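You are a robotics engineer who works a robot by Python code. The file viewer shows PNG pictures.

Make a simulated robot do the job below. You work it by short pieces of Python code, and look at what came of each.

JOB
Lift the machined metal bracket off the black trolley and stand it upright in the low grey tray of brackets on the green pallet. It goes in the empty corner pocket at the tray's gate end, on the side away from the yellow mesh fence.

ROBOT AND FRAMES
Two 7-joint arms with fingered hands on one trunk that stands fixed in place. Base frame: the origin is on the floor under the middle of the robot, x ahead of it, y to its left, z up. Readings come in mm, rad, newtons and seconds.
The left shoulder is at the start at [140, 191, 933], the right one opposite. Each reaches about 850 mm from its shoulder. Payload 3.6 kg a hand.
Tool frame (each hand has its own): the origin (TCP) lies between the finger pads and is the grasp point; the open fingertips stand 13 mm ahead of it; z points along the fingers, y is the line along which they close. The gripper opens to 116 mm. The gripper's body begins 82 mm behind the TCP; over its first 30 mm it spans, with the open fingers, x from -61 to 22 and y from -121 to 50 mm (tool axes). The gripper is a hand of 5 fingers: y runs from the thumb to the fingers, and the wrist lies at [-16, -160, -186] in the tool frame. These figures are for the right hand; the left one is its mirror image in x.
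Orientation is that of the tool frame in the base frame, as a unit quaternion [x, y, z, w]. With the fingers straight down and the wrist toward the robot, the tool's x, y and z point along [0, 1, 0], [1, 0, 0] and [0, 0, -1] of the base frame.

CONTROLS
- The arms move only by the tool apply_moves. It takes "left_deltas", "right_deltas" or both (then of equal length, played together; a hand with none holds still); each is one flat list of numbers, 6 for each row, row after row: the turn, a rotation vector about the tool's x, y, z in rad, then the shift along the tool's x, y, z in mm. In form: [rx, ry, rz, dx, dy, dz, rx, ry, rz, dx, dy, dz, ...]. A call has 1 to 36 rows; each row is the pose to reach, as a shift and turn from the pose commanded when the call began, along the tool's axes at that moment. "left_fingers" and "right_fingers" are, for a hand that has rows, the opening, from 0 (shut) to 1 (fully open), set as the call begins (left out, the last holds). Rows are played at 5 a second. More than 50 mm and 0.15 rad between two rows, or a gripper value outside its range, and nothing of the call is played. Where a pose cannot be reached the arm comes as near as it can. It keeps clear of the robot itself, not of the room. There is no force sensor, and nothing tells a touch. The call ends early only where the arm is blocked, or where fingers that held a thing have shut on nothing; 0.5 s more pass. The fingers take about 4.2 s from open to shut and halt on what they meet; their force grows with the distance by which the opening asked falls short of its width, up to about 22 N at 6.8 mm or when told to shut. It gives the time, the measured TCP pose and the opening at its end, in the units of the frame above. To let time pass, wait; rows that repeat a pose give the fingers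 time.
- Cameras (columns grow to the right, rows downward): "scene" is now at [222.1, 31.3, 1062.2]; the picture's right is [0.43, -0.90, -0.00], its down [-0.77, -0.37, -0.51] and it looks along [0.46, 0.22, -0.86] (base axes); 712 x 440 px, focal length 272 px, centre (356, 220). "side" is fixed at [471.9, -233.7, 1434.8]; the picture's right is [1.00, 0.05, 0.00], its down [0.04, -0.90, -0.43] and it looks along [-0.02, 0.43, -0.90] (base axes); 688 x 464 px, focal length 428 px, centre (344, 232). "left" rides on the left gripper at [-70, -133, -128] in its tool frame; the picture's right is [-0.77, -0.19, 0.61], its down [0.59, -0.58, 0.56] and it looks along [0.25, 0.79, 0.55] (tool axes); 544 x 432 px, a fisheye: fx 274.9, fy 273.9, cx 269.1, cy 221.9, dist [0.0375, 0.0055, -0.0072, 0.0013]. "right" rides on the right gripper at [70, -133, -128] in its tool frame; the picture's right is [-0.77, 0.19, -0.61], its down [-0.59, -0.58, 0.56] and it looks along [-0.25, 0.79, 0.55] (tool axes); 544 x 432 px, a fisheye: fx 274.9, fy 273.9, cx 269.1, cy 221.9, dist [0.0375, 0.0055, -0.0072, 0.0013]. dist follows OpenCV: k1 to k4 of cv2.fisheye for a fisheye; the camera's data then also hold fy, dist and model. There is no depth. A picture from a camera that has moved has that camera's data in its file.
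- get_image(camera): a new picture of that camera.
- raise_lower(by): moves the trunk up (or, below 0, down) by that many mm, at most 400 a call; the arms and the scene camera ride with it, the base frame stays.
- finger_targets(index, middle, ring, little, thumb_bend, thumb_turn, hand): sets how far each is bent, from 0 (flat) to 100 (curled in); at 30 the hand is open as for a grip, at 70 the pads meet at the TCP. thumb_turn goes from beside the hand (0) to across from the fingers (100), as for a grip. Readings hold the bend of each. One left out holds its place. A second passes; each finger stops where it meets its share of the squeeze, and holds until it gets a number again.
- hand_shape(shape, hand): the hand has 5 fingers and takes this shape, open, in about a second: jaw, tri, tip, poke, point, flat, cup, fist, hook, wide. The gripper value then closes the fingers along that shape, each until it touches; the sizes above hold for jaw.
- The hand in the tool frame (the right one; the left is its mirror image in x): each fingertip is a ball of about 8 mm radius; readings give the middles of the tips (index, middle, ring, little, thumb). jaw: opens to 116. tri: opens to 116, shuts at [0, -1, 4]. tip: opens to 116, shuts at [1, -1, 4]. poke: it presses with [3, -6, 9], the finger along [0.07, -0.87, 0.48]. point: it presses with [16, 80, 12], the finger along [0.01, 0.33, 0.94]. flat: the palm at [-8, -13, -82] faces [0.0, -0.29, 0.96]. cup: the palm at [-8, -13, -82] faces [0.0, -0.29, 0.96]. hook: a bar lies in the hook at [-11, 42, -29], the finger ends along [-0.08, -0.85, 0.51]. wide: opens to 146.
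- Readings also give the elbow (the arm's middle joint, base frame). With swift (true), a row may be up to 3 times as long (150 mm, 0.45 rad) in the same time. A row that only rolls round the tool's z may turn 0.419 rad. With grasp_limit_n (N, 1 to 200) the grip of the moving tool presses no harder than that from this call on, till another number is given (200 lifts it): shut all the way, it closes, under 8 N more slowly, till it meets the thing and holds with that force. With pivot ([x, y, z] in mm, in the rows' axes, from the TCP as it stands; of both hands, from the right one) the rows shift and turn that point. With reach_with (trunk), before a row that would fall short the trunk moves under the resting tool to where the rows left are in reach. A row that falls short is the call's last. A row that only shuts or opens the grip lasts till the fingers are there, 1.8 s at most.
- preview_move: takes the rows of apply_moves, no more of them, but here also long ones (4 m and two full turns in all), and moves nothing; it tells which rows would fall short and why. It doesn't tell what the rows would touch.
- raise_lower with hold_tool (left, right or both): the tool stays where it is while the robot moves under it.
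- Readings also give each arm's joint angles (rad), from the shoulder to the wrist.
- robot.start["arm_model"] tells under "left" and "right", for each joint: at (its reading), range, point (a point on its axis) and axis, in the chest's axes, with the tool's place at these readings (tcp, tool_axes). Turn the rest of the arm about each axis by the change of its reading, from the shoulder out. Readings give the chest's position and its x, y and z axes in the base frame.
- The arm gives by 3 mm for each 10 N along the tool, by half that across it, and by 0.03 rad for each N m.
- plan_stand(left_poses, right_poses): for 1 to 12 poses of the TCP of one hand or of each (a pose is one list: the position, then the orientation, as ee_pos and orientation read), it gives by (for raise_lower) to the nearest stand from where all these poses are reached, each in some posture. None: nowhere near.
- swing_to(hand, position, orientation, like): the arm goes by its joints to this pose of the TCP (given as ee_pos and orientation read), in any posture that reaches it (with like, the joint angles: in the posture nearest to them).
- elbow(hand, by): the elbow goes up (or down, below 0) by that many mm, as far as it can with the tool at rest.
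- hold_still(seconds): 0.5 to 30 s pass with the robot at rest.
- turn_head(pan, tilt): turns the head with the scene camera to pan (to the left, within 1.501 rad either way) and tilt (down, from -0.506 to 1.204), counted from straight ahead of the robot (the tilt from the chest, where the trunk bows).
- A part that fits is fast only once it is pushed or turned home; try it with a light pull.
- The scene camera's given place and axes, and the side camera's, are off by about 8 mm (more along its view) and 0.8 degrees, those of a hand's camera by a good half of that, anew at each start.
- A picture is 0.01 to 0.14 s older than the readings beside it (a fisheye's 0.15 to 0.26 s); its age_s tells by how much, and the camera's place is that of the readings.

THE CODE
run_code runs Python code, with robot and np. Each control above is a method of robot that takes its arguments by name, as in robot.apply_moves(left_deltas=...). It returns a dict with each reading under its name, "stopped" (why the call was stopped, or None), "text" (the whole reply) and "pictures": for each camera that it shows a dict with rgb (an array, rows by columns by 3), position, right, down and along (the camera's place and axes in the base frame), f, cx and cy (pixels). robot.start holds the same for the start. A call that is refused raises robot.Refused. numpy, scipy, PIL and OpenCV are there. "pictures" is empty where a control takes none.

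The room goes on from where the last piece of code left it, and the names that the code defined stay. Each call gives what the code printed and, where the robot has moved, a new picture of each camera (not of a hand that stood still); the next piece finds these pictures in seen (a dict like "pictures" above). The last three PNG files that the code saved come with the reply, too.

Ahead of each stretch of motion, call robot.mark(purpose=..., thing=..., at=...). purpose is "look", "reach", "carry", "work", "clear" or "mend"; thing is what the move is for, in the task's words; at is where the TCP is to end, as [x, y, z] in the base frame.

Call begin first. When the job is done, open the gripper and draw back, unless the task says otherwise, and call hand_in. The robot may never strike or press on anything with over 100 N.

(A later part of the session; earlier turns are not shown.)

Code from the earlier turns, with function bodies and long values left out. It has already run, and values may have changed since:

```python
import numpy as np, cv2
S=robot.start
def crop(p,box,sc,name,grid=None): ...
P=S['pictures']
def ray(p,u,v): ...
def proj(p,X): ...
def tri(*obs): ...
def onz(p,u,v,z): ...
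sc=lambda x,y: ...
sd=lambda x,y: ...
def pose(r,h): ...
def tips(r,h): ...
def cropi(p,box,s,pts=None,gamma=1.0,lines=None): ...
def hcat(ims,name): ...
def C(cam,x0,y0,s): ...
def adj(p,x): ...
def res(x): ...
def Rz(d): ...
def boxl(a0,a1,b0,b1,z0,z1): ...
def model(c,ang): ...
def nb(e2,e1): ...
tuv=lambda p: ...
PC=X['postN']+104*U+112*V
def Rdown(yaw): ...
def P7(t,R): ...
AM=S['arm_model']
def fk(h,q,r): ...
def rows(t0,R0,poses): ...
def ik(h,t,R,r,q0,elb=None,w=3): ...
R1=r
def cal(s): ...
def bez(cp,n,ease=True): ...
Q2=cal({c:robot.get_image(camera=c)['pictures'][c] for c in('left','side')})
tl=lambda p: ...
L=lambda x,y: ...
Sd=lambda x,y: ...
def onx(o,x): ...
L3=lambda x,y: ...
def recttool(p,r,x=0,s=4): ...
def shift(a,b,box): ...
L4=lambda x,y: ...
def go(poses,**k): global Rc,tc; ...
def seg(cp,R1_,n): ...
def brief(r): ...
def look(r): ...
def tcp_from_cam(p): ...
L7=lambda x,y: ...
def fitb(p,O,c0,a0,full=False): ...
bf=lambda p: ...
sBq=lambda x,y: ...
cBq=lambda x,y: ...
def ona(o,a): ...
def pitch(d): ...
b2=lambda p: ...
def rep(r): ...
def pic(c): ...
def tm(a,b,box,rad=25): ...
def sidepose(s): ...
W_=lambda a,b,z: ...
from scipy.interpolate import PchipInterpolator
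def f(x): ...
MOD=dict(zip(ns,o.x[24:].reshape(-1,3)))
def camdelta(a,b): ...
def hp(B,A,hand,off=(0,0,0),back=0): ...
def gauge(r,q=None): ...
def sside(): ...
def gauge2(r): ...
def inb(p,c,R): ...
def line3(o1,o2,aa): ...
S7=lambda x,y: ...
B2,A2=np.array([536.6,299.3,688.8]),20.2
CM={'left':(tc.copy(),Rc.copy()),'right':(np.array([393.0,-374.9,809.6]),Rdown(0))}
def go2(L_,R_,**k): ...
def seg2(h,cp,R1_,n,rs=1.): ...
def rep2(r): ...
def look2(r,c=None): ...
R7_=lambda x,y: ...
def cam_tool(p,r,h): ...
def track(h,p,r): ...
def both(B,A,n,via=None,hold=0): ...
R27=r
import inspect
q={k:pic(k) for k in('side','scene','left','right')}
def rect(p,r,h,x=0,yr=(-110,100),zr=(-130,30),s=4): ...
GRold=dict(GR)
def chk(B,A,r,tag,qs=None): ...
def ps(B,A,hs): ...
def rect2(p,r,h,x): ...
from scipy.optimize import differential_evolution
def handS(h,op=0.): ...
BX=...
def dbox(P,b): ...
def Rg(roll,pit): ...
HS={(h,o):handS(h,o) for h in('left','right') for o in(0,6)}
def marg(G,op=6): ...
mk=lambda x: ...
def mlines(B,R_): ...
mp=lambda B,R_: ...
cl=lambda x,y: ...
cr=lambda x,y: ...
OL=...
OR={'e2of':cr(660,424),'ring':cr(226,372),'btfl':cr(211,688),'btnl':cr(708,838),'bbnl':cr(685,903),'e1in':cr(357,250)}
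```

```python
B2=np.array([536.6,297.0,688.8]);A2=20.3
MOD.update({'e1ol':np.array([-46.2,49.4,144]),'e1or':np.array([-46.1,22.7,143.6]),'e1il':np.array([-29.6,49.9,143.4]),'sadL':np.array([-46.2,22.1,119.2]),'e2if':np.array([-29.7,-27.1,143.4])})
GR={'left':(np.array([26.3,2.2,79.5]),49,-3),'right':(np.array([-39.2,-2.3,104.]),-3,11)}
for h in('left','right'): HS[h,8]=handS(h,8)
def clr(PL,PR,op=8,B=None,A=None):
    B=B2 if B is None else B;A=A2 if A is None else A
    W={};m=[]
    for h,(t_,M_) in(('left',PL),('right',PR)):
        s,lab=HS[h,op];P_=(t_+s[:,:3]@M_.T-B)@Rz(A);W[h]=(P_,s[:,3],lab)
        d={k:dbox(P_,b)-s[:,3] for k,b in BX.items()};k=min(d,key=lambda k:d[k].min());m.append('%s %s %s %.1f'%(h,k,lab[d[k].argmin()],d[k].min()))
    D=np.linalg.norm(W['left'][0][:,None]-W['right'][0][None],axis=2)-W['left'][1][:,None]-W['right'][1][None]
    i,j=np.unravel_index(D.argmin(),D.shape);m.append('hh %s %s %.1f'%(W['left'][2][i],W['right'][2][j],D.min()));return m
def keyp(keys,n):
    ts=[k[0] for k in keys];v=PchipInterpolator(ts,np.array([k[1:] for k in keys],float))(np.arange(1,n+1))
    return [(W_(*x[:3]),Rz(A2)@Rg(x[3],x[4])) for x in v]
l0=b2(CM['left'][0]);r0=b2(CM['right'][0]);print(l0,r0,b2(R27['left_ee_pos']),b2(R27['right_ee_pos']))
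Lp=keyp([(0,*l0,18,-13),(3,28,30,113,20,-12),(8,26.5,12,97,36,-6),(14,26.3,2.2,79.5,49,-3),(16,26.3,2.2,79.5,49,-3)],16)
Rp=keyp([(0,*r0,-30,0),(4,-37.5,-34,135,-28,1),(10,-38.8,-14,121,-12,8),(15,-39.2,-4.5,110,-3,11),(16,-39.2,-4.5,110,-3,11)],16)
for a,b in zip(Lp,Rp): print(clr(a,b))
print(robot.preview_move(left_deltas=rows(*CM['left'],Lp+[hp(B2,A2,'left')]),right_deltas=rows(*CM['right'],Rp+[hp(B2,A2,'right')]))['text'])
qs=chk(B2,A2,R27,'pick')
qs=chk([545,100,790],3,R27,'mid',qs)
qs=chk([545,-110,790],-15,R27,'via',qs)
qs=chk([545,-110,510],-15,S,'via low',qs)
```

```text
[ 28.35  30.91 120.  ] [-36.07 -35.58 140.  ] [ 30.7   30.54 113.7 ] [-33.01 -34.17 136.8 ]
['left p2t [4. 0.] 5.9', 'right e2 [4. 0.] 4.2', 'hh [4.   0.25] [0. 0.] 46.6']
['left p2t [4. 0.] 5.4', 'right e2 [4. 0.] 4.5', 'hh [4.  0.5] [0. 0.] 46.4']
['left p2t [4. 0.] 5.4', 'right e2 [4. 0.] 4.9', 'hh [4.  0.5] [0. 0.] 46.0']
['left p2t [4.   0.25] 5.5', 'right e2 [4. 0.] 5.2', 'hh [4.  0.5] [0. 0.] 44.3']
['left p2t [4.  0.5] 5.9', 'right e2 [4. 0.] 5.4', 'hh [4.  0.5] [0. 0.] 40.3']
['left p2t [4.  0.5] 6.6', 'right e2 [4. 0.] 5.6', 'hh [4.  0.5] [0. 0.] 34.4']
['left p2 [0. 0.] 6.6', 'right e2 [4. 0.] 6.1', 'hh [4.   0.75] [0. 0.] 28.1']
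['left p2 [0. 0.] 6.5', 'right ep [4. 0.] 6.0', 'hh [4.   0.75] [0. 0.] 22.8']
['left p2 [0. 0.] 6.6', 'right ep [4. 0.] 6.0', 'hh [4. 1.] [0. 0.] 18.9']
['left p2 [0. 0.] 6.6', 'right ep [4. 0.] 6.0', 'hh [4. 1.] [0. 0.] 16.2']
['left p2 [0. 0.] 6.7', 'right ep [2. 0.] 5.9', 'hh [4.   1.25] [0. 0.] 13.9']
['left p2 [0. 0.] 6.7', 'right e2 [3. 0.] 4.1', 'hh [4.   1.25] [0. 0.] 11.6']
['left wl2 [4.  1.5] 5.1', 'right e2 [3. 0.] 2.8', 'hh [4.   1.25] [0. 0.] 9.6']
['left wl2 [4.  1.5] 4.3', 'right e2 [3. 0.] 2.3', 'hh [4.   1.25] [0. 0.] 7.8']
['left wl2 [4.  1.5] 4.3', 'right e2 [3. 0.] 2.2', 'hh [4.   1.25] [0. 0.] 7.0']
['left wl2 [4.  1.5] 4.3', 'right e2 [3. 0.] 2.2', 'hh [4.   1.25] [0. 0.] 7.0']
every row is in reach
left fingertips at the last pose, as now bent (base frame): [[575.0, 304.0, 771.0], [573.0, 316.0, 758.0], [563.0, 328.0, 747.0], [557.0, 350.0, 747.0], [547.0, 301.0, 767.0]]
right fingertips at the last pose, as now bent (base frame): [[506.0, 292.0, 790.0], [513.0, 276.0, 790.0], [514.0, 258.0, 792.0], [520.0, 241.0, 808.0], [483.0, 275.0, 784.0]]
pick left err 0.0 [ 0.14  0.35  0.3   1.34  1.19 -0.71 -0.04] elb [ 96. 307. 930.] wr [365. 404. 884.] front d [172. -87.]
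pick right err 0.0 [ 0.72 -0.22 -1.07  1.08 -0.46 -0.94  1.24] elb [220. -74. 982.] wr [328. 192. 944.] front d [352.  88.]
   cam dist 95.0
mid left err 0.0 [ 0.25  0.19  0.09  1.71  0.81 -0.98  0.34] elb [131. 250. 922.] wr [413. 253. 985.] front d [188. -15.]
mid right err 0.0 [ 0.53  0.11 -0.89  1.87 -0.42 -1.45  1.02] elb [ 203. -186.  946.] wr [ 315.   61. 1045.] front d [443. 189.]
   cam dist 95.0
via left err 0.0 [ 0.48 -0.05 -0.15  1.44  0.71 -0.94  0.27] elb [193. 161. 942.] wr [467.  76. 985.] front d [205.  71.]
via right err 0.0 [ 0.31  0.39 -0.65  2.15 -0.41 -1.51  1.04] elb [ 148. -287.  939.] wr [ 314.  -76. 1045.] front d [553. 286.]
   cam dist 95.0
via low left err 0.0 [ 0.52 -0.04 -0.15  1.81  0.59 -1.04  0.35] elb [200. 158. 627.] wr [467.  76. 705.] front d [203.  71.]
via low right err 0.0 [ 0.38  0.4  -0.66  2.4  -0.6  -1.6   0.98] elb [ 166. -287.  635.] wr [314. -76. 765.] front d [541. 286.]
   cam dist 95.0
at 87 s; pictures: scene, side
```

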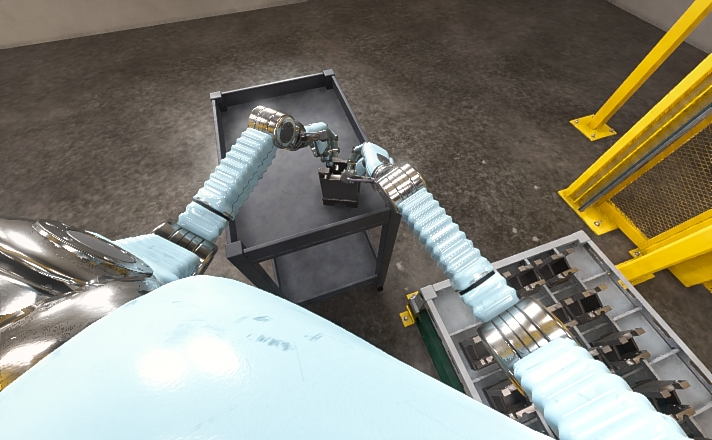

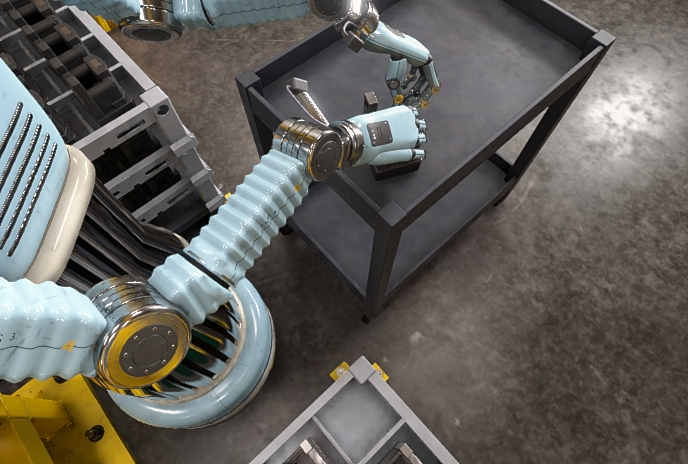

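```python
LOG=[]
def log(r,tag=''):
    LOG.append((tag,{h:(CM[h][0].copy(),CM[h][1].copy()) for h in CM},{k:v for k,v in r.items() if k!='pictures'}))
log(R27,'27')
robot.mark(purpose='mend',thing='machined metal bracket',at=Lp[-1][0].round().tolist())
R28=go2(Lp,Rp,left_fingers=.27,right_fingers=.28);log(R28,'28');rep2(R28);Q28=look2(R28)
print(R28['left_fingertips'],R28['right_fingertips'],R28['right_shape'])
```

```text
None 90.3 chest [21.3, 0.5, 1220.9]
  left w 31.6 off [ 2.14  0.61 -1.  ] [-4.44 -0.48 -0.13] elbow [94.0, 328.8, 940.6] [0.127, 0.436, 0.176, 1.311, 1.286, -0.614, -0.005]
    tool y [24.2, 22.5, 24.4, 26.6, -24.8] brk [[52.0, -6.0, 81.0], [51.0, 5.0, 68.0], [53.0, 20.0, 56.0], [56.0, 43.0, 57.0], [3.0, 1.0, 76.0]]
  right w 34.0 off [-0.05  0.15 -0.8 ] [-0.37  1.07  0.83] elbow [262.0, -87.3, 1013.8] [0.916, -0.143, -1.309, 1.098, -0.262, -1.021, 1.473]
    tool y [24.0, 24.9, 25.0, 26.3, -25.3] brk [[-15.0, 4.0, 110.0], [-14.0, -15.0, 108.0], [-15.0, -31.0, 113.0], [-17.0, -49.0, 128.0], [-63.0, -4.0, 101.0]]
side crop 311 70
[[-7.5, 24.2, 3.6], [8.9, 22.5, 4.2], [28.5, 24.4, 0.3], [42.6, 26.6, -17.0], [0.7, -24.8, 4.2]] [[8.6, 24.0, 4.7], [-10.3, 24.9, 5.5], [-26.8, 25.0, 0.0], [-43.8, 26.3, -16.4], [-0.1, -25.3, 3.3]] jaw
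at 90 s; pictures: scene, right, left, side, a.png, b.png, c.png
```

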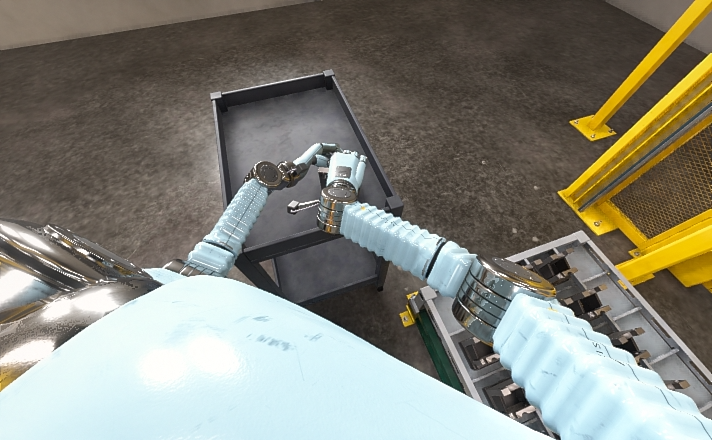

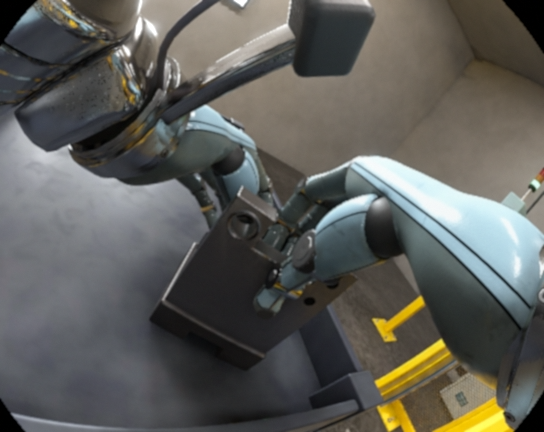

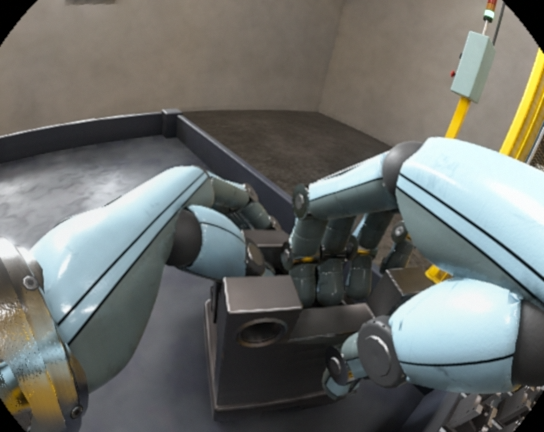

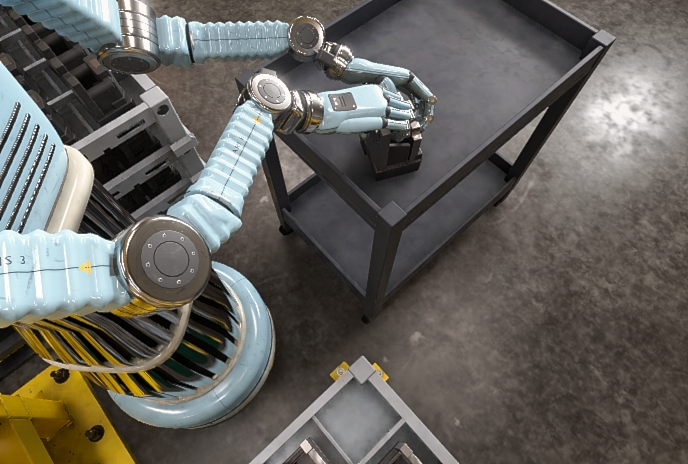

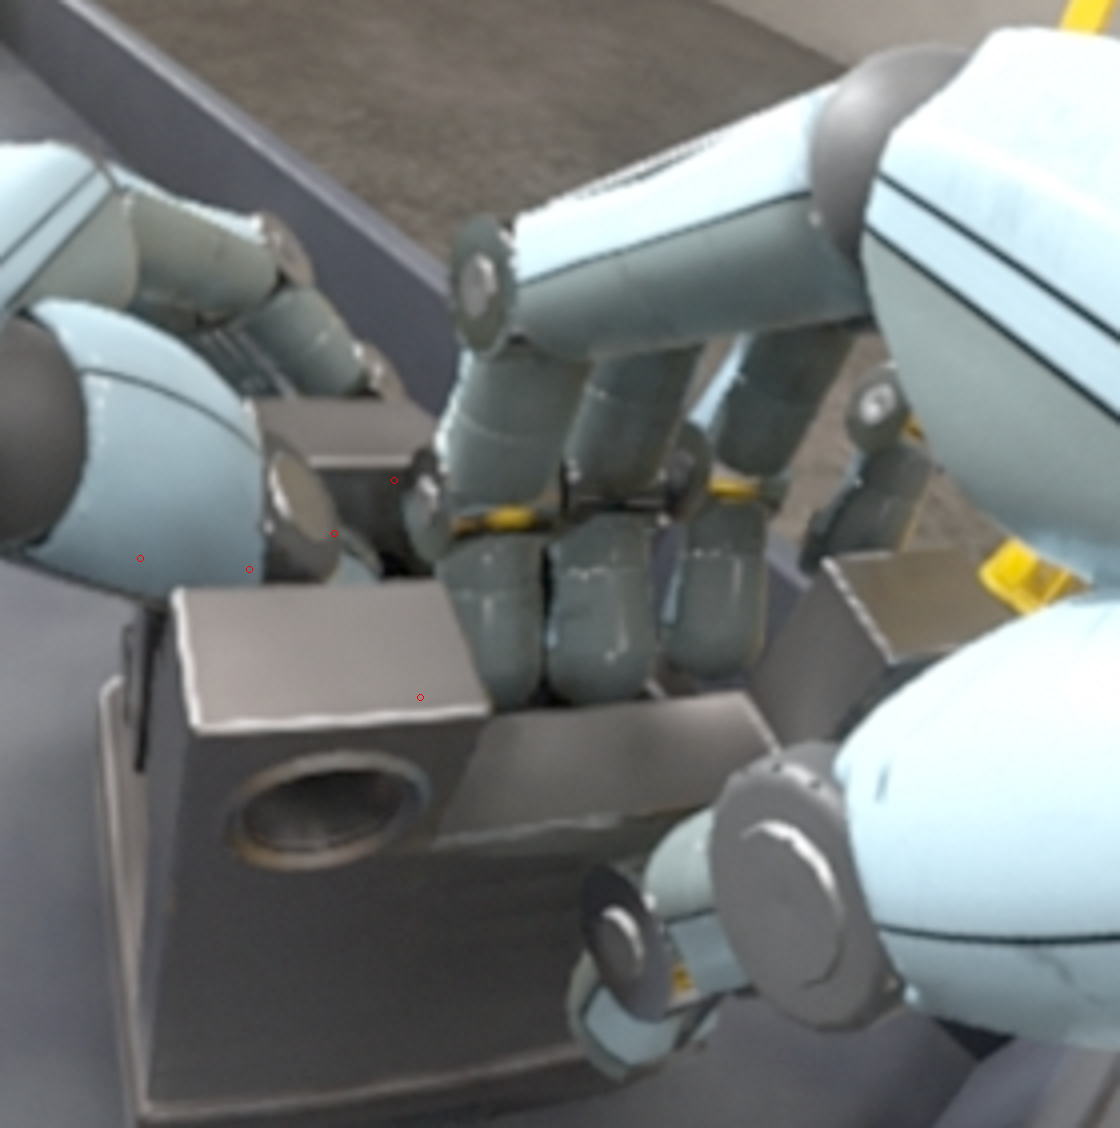

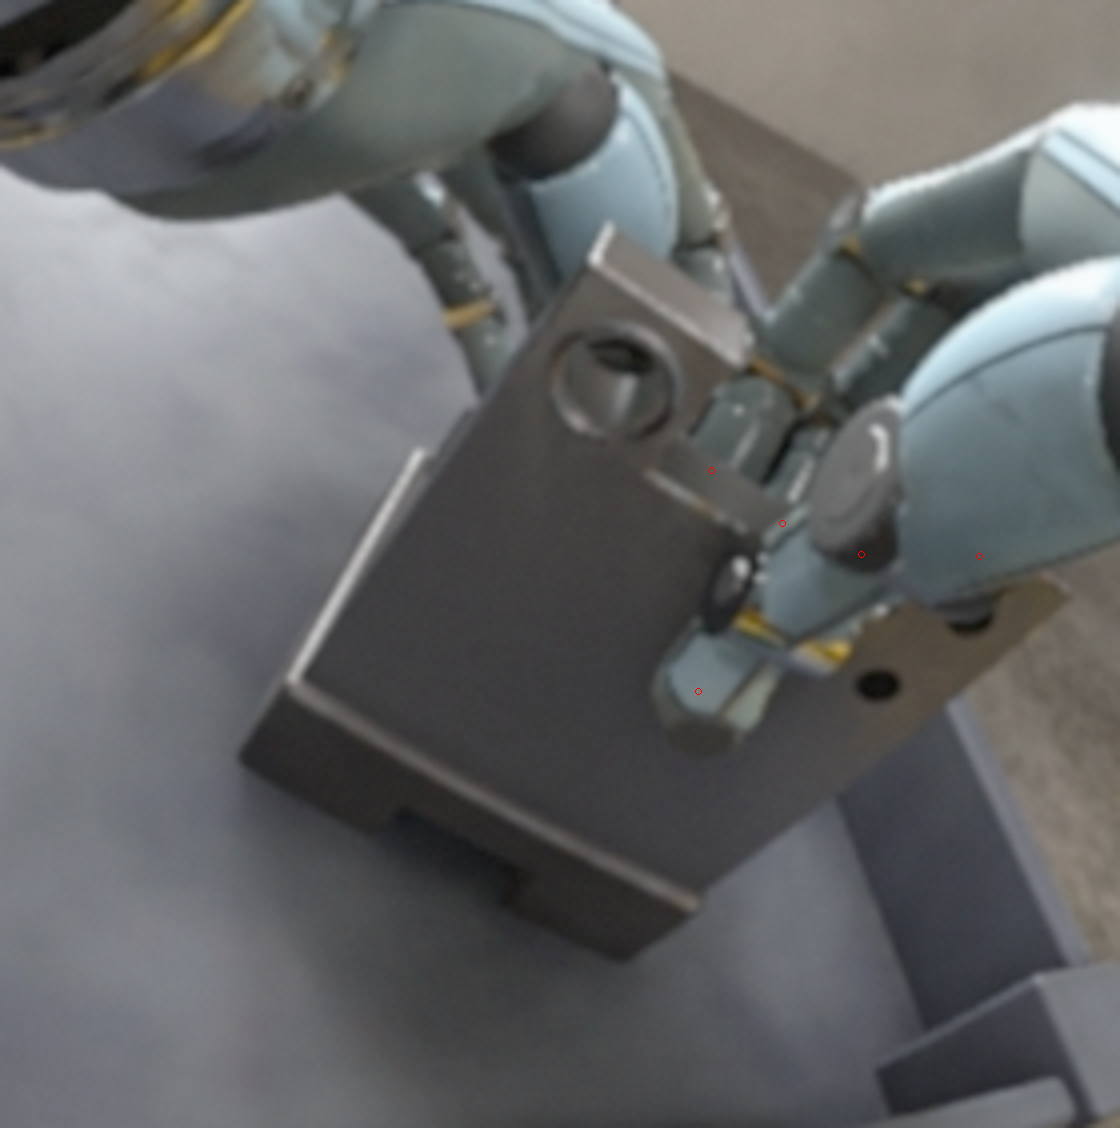

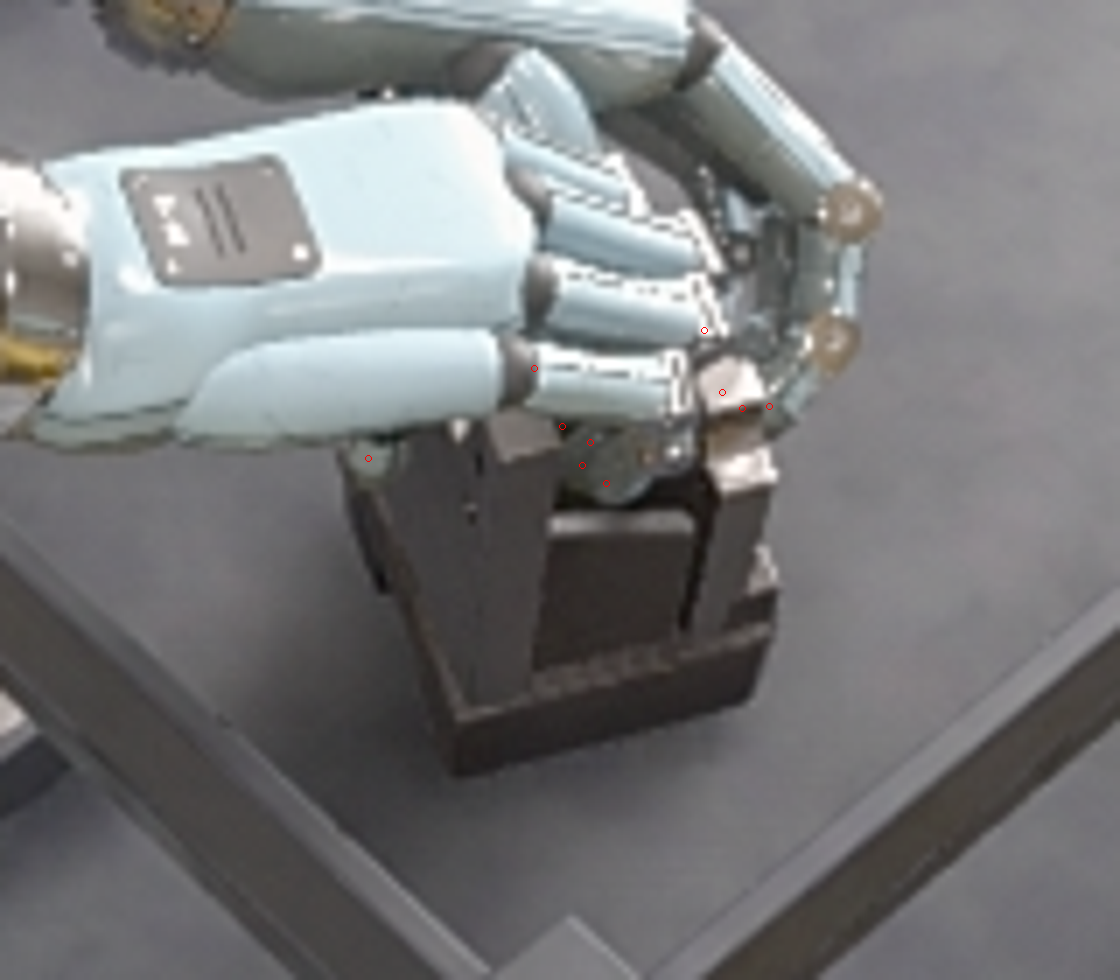

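```python
cl=lambda x,y:np.array([180+x/4,130+y/4]);cr=lambda x,y:np.array([90+x/4,130+y/4])
OL={'e1ol':cl(195,735),'e1or':cl(492,716),'e1il':cl(172,590),'e1in':cl(438,578),'e2if':cl(822,557),'e2of':cl(893,664),'sadL':cl(432,850),'btfl':cl(143,1116)}
OR={'ring':cr(615,382),'e1ol':cr(590,262),'e1il':cr(609,223),'e1or':cr(738,368),'btfl':cr(290,685),'btnl':cr(697,910),'bbnl':cr(625,962)}
for p_,O in((Q28['left'],OL),(Q28['right'],OR)):
    o=fitb(p_,O,B2,A2);print(b2(o[0]),o[2:])
for n in('e1ol','e1il','e1or','btfl'):
    o=tri((Q28['left'],*OL[n]),(Q28['right'],*OR[n]));print(n,b2(o[0])-MOD[n],o[1])
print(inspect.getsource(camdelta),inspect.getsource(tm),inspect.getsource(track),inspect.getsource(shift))
print(camdelta(Q2['scene'],Q28['scene']))
```

```text
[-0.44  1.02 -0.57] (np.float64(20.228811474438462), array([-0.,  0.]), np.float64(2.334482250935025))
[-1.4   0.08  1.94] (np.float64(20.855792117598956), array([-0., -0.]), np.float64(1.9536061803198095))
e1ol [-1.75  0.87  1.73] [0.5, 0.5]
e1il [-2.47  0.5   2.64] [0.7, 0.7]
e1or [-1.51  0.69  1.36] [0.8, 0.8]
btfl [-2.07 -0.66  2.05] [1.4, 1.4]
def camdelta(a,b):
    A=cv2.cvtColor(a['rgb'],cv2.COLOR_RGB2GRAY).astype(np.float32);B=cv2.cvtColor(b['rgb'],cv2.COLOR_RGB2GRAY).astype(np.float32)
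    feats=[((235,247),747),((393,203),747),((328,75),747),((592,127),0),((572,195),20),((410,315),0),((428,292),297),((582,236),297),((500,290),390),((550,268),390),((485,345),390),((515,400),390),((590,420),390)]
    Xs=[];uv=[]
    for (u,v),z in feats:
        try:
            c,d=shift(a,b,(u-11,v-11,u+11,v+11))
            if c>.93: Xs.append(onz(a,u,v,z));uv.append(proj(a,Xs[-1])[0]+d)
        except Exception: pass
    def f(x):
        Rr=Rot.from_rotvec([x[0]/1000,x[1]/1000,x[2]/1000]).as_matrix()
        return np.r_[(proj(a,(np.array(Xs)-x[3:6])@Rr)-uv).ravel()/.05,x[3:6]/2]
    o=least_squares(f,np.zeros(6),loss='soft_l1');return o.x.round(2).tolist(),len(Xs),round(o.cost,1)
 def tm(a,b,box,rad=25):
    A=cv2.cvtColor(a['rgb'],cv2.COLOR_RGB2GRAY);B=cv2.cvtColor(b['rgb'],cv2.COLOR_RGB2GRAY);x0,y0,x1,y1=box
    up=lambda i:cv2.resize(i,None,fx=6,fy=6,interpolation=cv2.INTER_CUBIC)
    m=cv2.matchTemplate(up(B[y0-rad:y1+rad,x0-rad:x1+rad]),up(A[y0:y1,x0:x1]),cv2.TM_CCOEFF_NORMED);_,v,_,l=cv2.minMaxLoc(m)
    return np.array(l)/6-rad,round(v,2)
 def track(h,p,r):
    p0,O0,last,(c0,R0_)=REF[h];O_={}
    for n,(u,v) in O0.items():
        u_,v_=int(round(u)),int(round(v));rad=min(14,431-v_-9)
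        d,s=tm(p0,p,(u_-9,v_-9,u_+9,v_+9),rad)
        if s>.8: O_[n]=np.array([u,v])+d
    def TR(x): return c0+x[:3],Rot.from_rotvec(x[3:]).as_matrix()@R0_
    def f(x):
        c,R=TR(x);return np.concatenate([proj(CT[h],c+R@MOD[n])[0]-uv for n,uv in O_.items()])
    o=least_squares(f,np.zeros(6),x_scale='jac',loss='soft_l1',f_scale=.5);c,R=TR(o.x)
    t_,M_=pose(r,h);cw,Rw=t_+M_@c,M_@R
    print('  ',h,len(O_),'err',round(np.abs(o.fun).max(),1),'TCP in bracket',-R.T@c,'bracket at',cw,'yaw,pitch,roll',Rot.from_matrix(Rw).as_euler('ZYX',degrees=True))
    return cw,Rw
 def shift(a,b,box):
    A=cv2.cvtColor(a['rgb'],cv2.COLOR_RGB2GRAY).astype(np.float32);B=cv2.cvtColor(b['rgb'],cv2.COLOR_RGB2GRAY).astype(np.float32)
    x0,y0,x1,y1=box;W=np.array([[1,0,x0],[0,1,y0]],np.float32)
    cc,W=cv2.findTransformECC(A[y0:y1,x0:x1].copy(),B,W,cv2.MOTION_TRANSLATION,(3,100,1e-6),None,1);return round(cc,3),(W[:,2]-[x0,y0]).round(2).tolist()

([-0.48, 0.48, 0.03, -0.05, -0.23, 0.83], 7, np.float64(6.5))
at 90 s; pictures: none, as the robot has not moved
```

```python
GR={'left':(np.array([25.0,1.8,80.]),49,-3),'right':(np.array([-39.7,-2.0,103.5]),-3,11)}
robot.mark(purpose='reach',thing='machined metal bracket',at=hp(B2,A2,'right')[0].round().tolist())
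r=both(B2,A2,2);log(r,'pre');rep2(r)
r=go2([CM['left']]*8,[CM['right']]*8,left_fingers=0,right_fingers=0);log(r,'closed');rep2(r)
R29=r;Q29=look2(r);print(r['left_bend'],r['right_bend'],gauge(r,Q29['scene']))
```

```text
None 91.2 chest [21.2, 0.5, 1220.7]
  left w 31.5 off [ 1.55 -0.64 -0.7 ] [-2.55 -0.57 -2.78] elbow [91.3, 326.0, 939.9] [0.126, 0.436, 0.175, 1.318, 1.278, -0.614, 0.007]
    tool y [24.2, 22.5, 24.4, 26.6, -24.1] brk [[51.0, -7.0, 82.0], [49.0, 3.0, 69.0], [51.0, 19.0, 57.0], [54.0, 41.0, 57.0], [2.0, -1.0, 78.0]]
  right w 34.0 off [1.03 0.95 0.2 ] [0.77 2.7  1.02] elbow [267.8, -80.8, 1021.6] [0.953, -0.152, -1.367, 1.063, -0.23, -1.014, 1.534]
    tool y [24.0, 24.9, 25.0, 26.3, -25.3] brk [[-14.0, 8.0, 104.0], [-13.0, -11.0, 102.0], [-14.0, -28.0, 107.0], [-16.0, -46.0, 122.0], [-63.0, -1.0, 96.0]]
None 94.5 chest [22.1, 1.3, 1221.5]
  left w 11.0 off [ 4.95 -1.26 -0.9 ] [-7.91  2.29  0.12] elbow [92.5, 323.0, 940.3] [0.126, 0.433, 0.175, 1.321, 1.272, -0.607, 0.007]
    tool y [13.1, 13.2, 19.4, 18.7, -15.1] brk [[43.0, -9.0, 83.0], [43.0, 2.0, 69.0], [49.0, 20.0, 58.0], [49.0, 41.0, 57.0], [15.0, -1.0, 78.0]]
  right w 11.1 off [ 1.37  0.72 -0.2 ] [ 4.15  0.68 -1.89] elbow [265.7, -81.7, 1019.3] [0.953, -0.148, -1.365, 1.068, -0.227, -1.016, 1.529]
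    tool y [13.5, 13.4, 15.2, 17.1, -14.8] brk [[-24.0, 8.0, 103.0], [-24.0, -11.0, 101.0], [-23.0, -27.0, 105.0], [-24.0, -46.0, 120.0], [-52.0, -1.0, 97.0]]
side crop 312 71
[67.0, 66.0, 62.0, 65.0, 65.0, 100.0] [66.0, 66.0, 66.0, 66.0, 63.0, 100.0] ('gauge', -0.79, 1.12, 'Fa,Fd', array([-13.66,  37.33]), 'pure', np.float64(21.2))
at 94 s; pictures: scene, right, left, side, a.png, b.png, c.png
```

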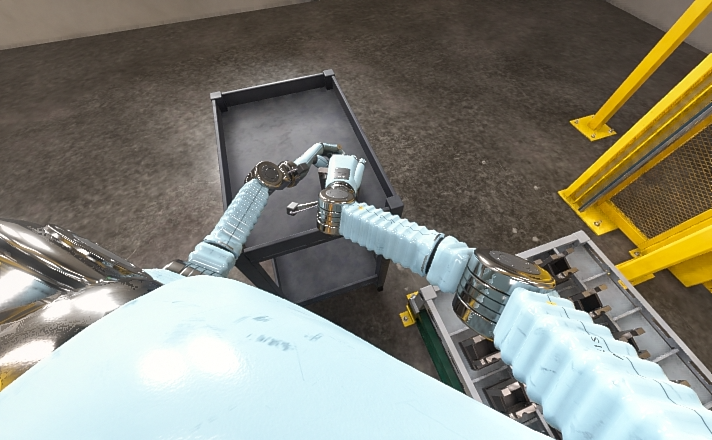

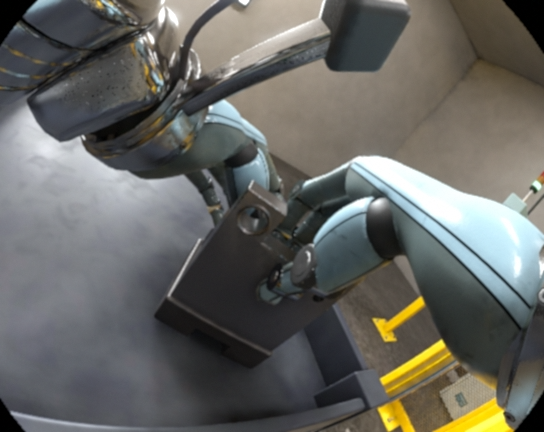

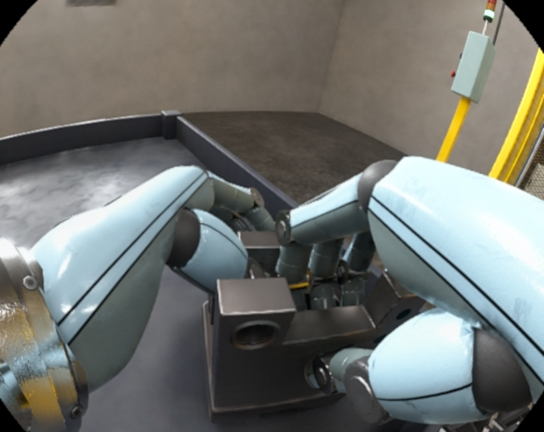

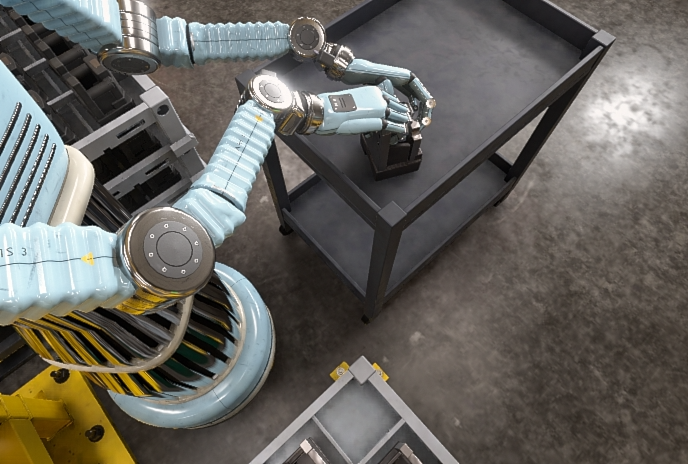

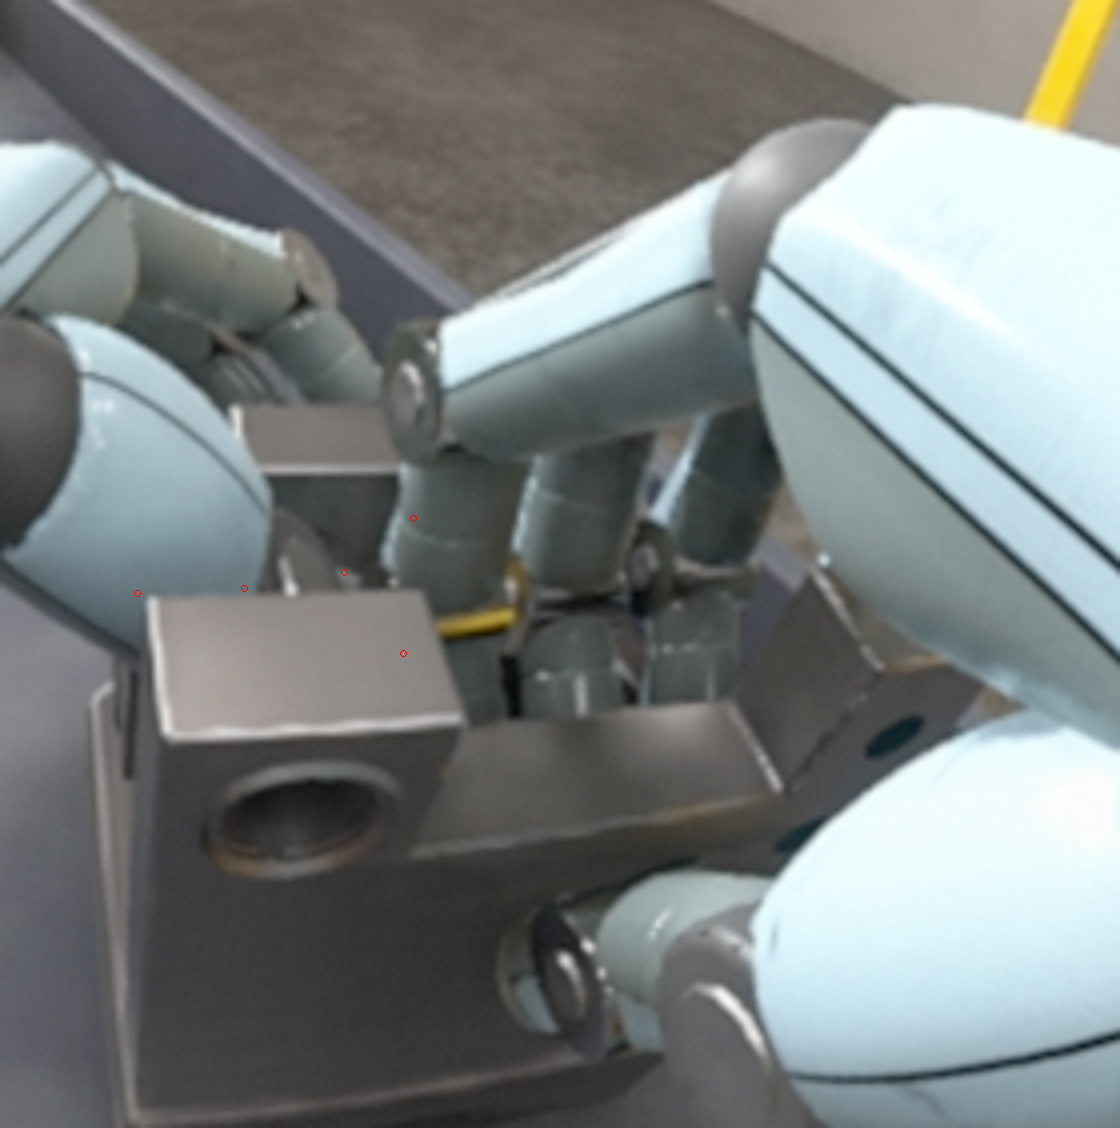

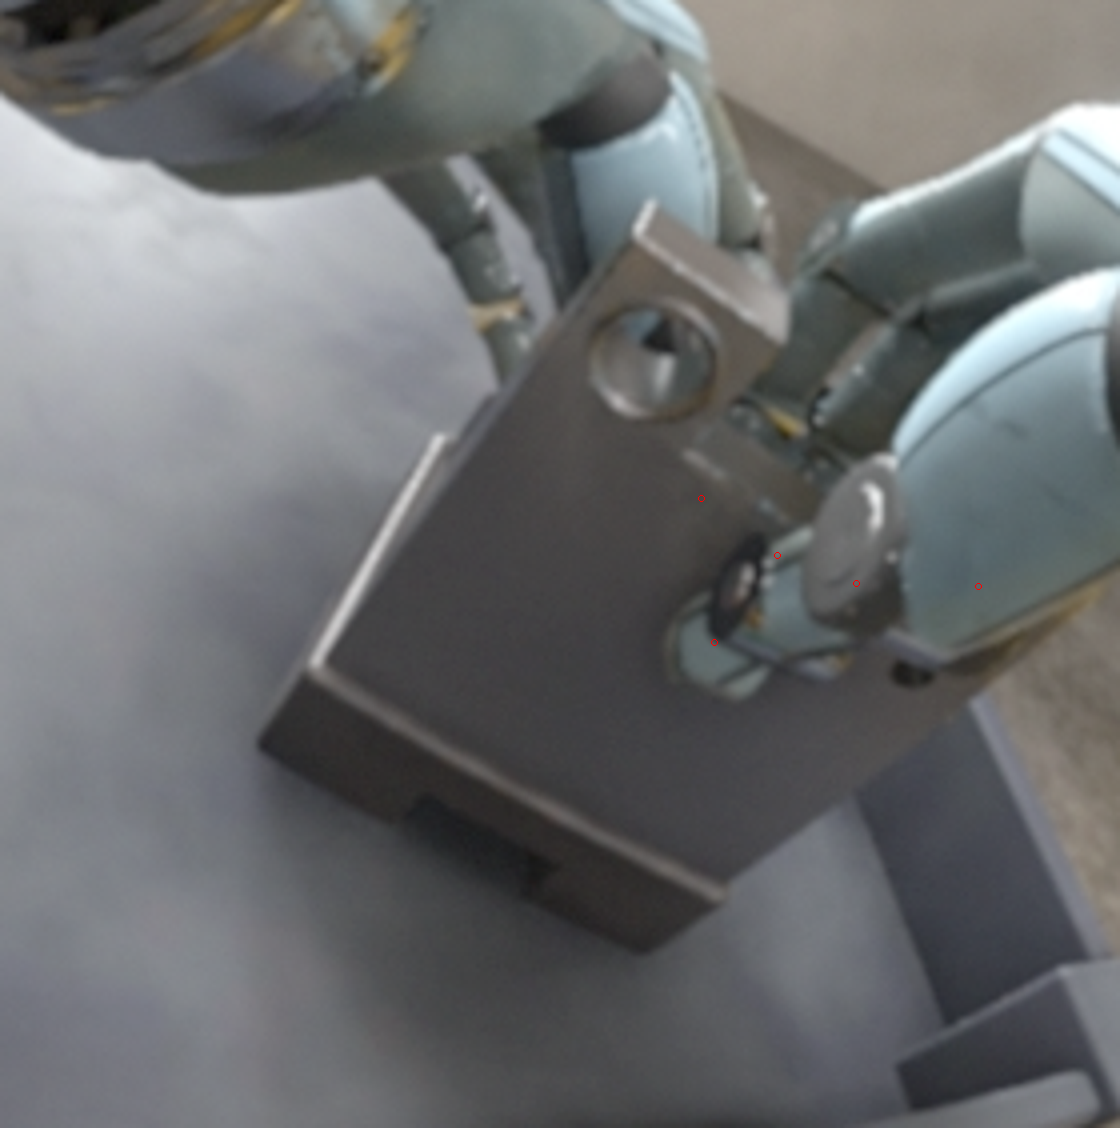

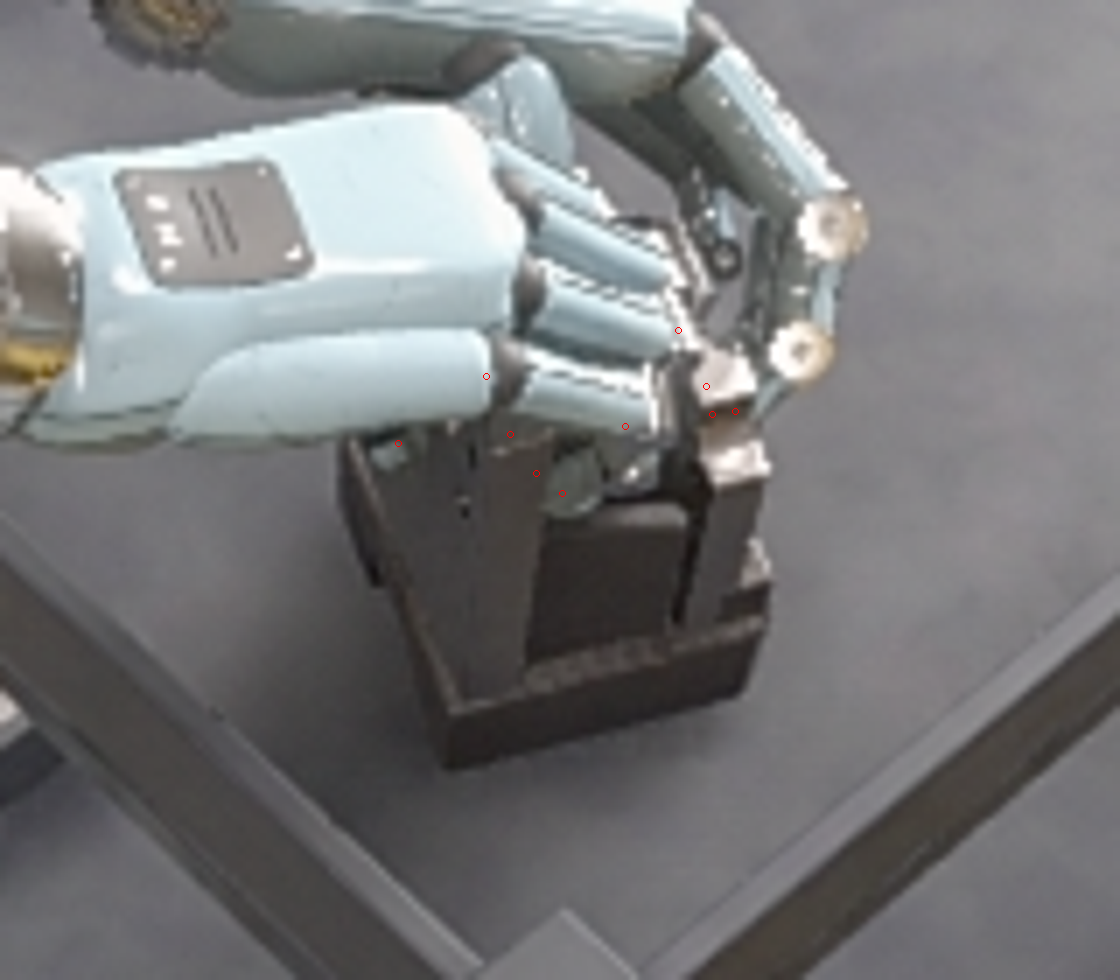

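```python
def avg(c,n=6):
    ps_=[pic(c) for _ in range(n)];p=dict(ps_[0]);p['rgb']=np.mean([x['rgb'] for x in ps_],0).astype(np.uint8);return p
sd=avg('side');lf=avg('left');rt=avg('right')
pts=np.array([W_(48,-51,32),W_(48,-51,0),W_(42,-46.5,44),W_(42,-46.5,56),W_(34.8,-46.5,102),W_(34.8,-46.5,32)])
hcat([cropi(sd,(395,95,450,185),12,pts,.55),cropi(sd,(395,95,450,185),12,None,.55)],'a.png')
pts=np.array([W_(48,51,32),W_(42,46.5,44),W_(42,46.5,56),W_(34.8,46.5,102),W_(34.8,46.5,32),W_(19.5,46.5,32)])
hcat([cropi(rt,(170,160,250,270),9,np.vstack([pts,tips(R29,'left')]),.6),cropi(lf,(180,270,250,380),9,pts,.6)],'b.png')
cropi(P['side'],(0,0,200,200),5,None,.6).save('c.png')
```

```text
at 94 s; pictures: a.png, b.png, c.png
```

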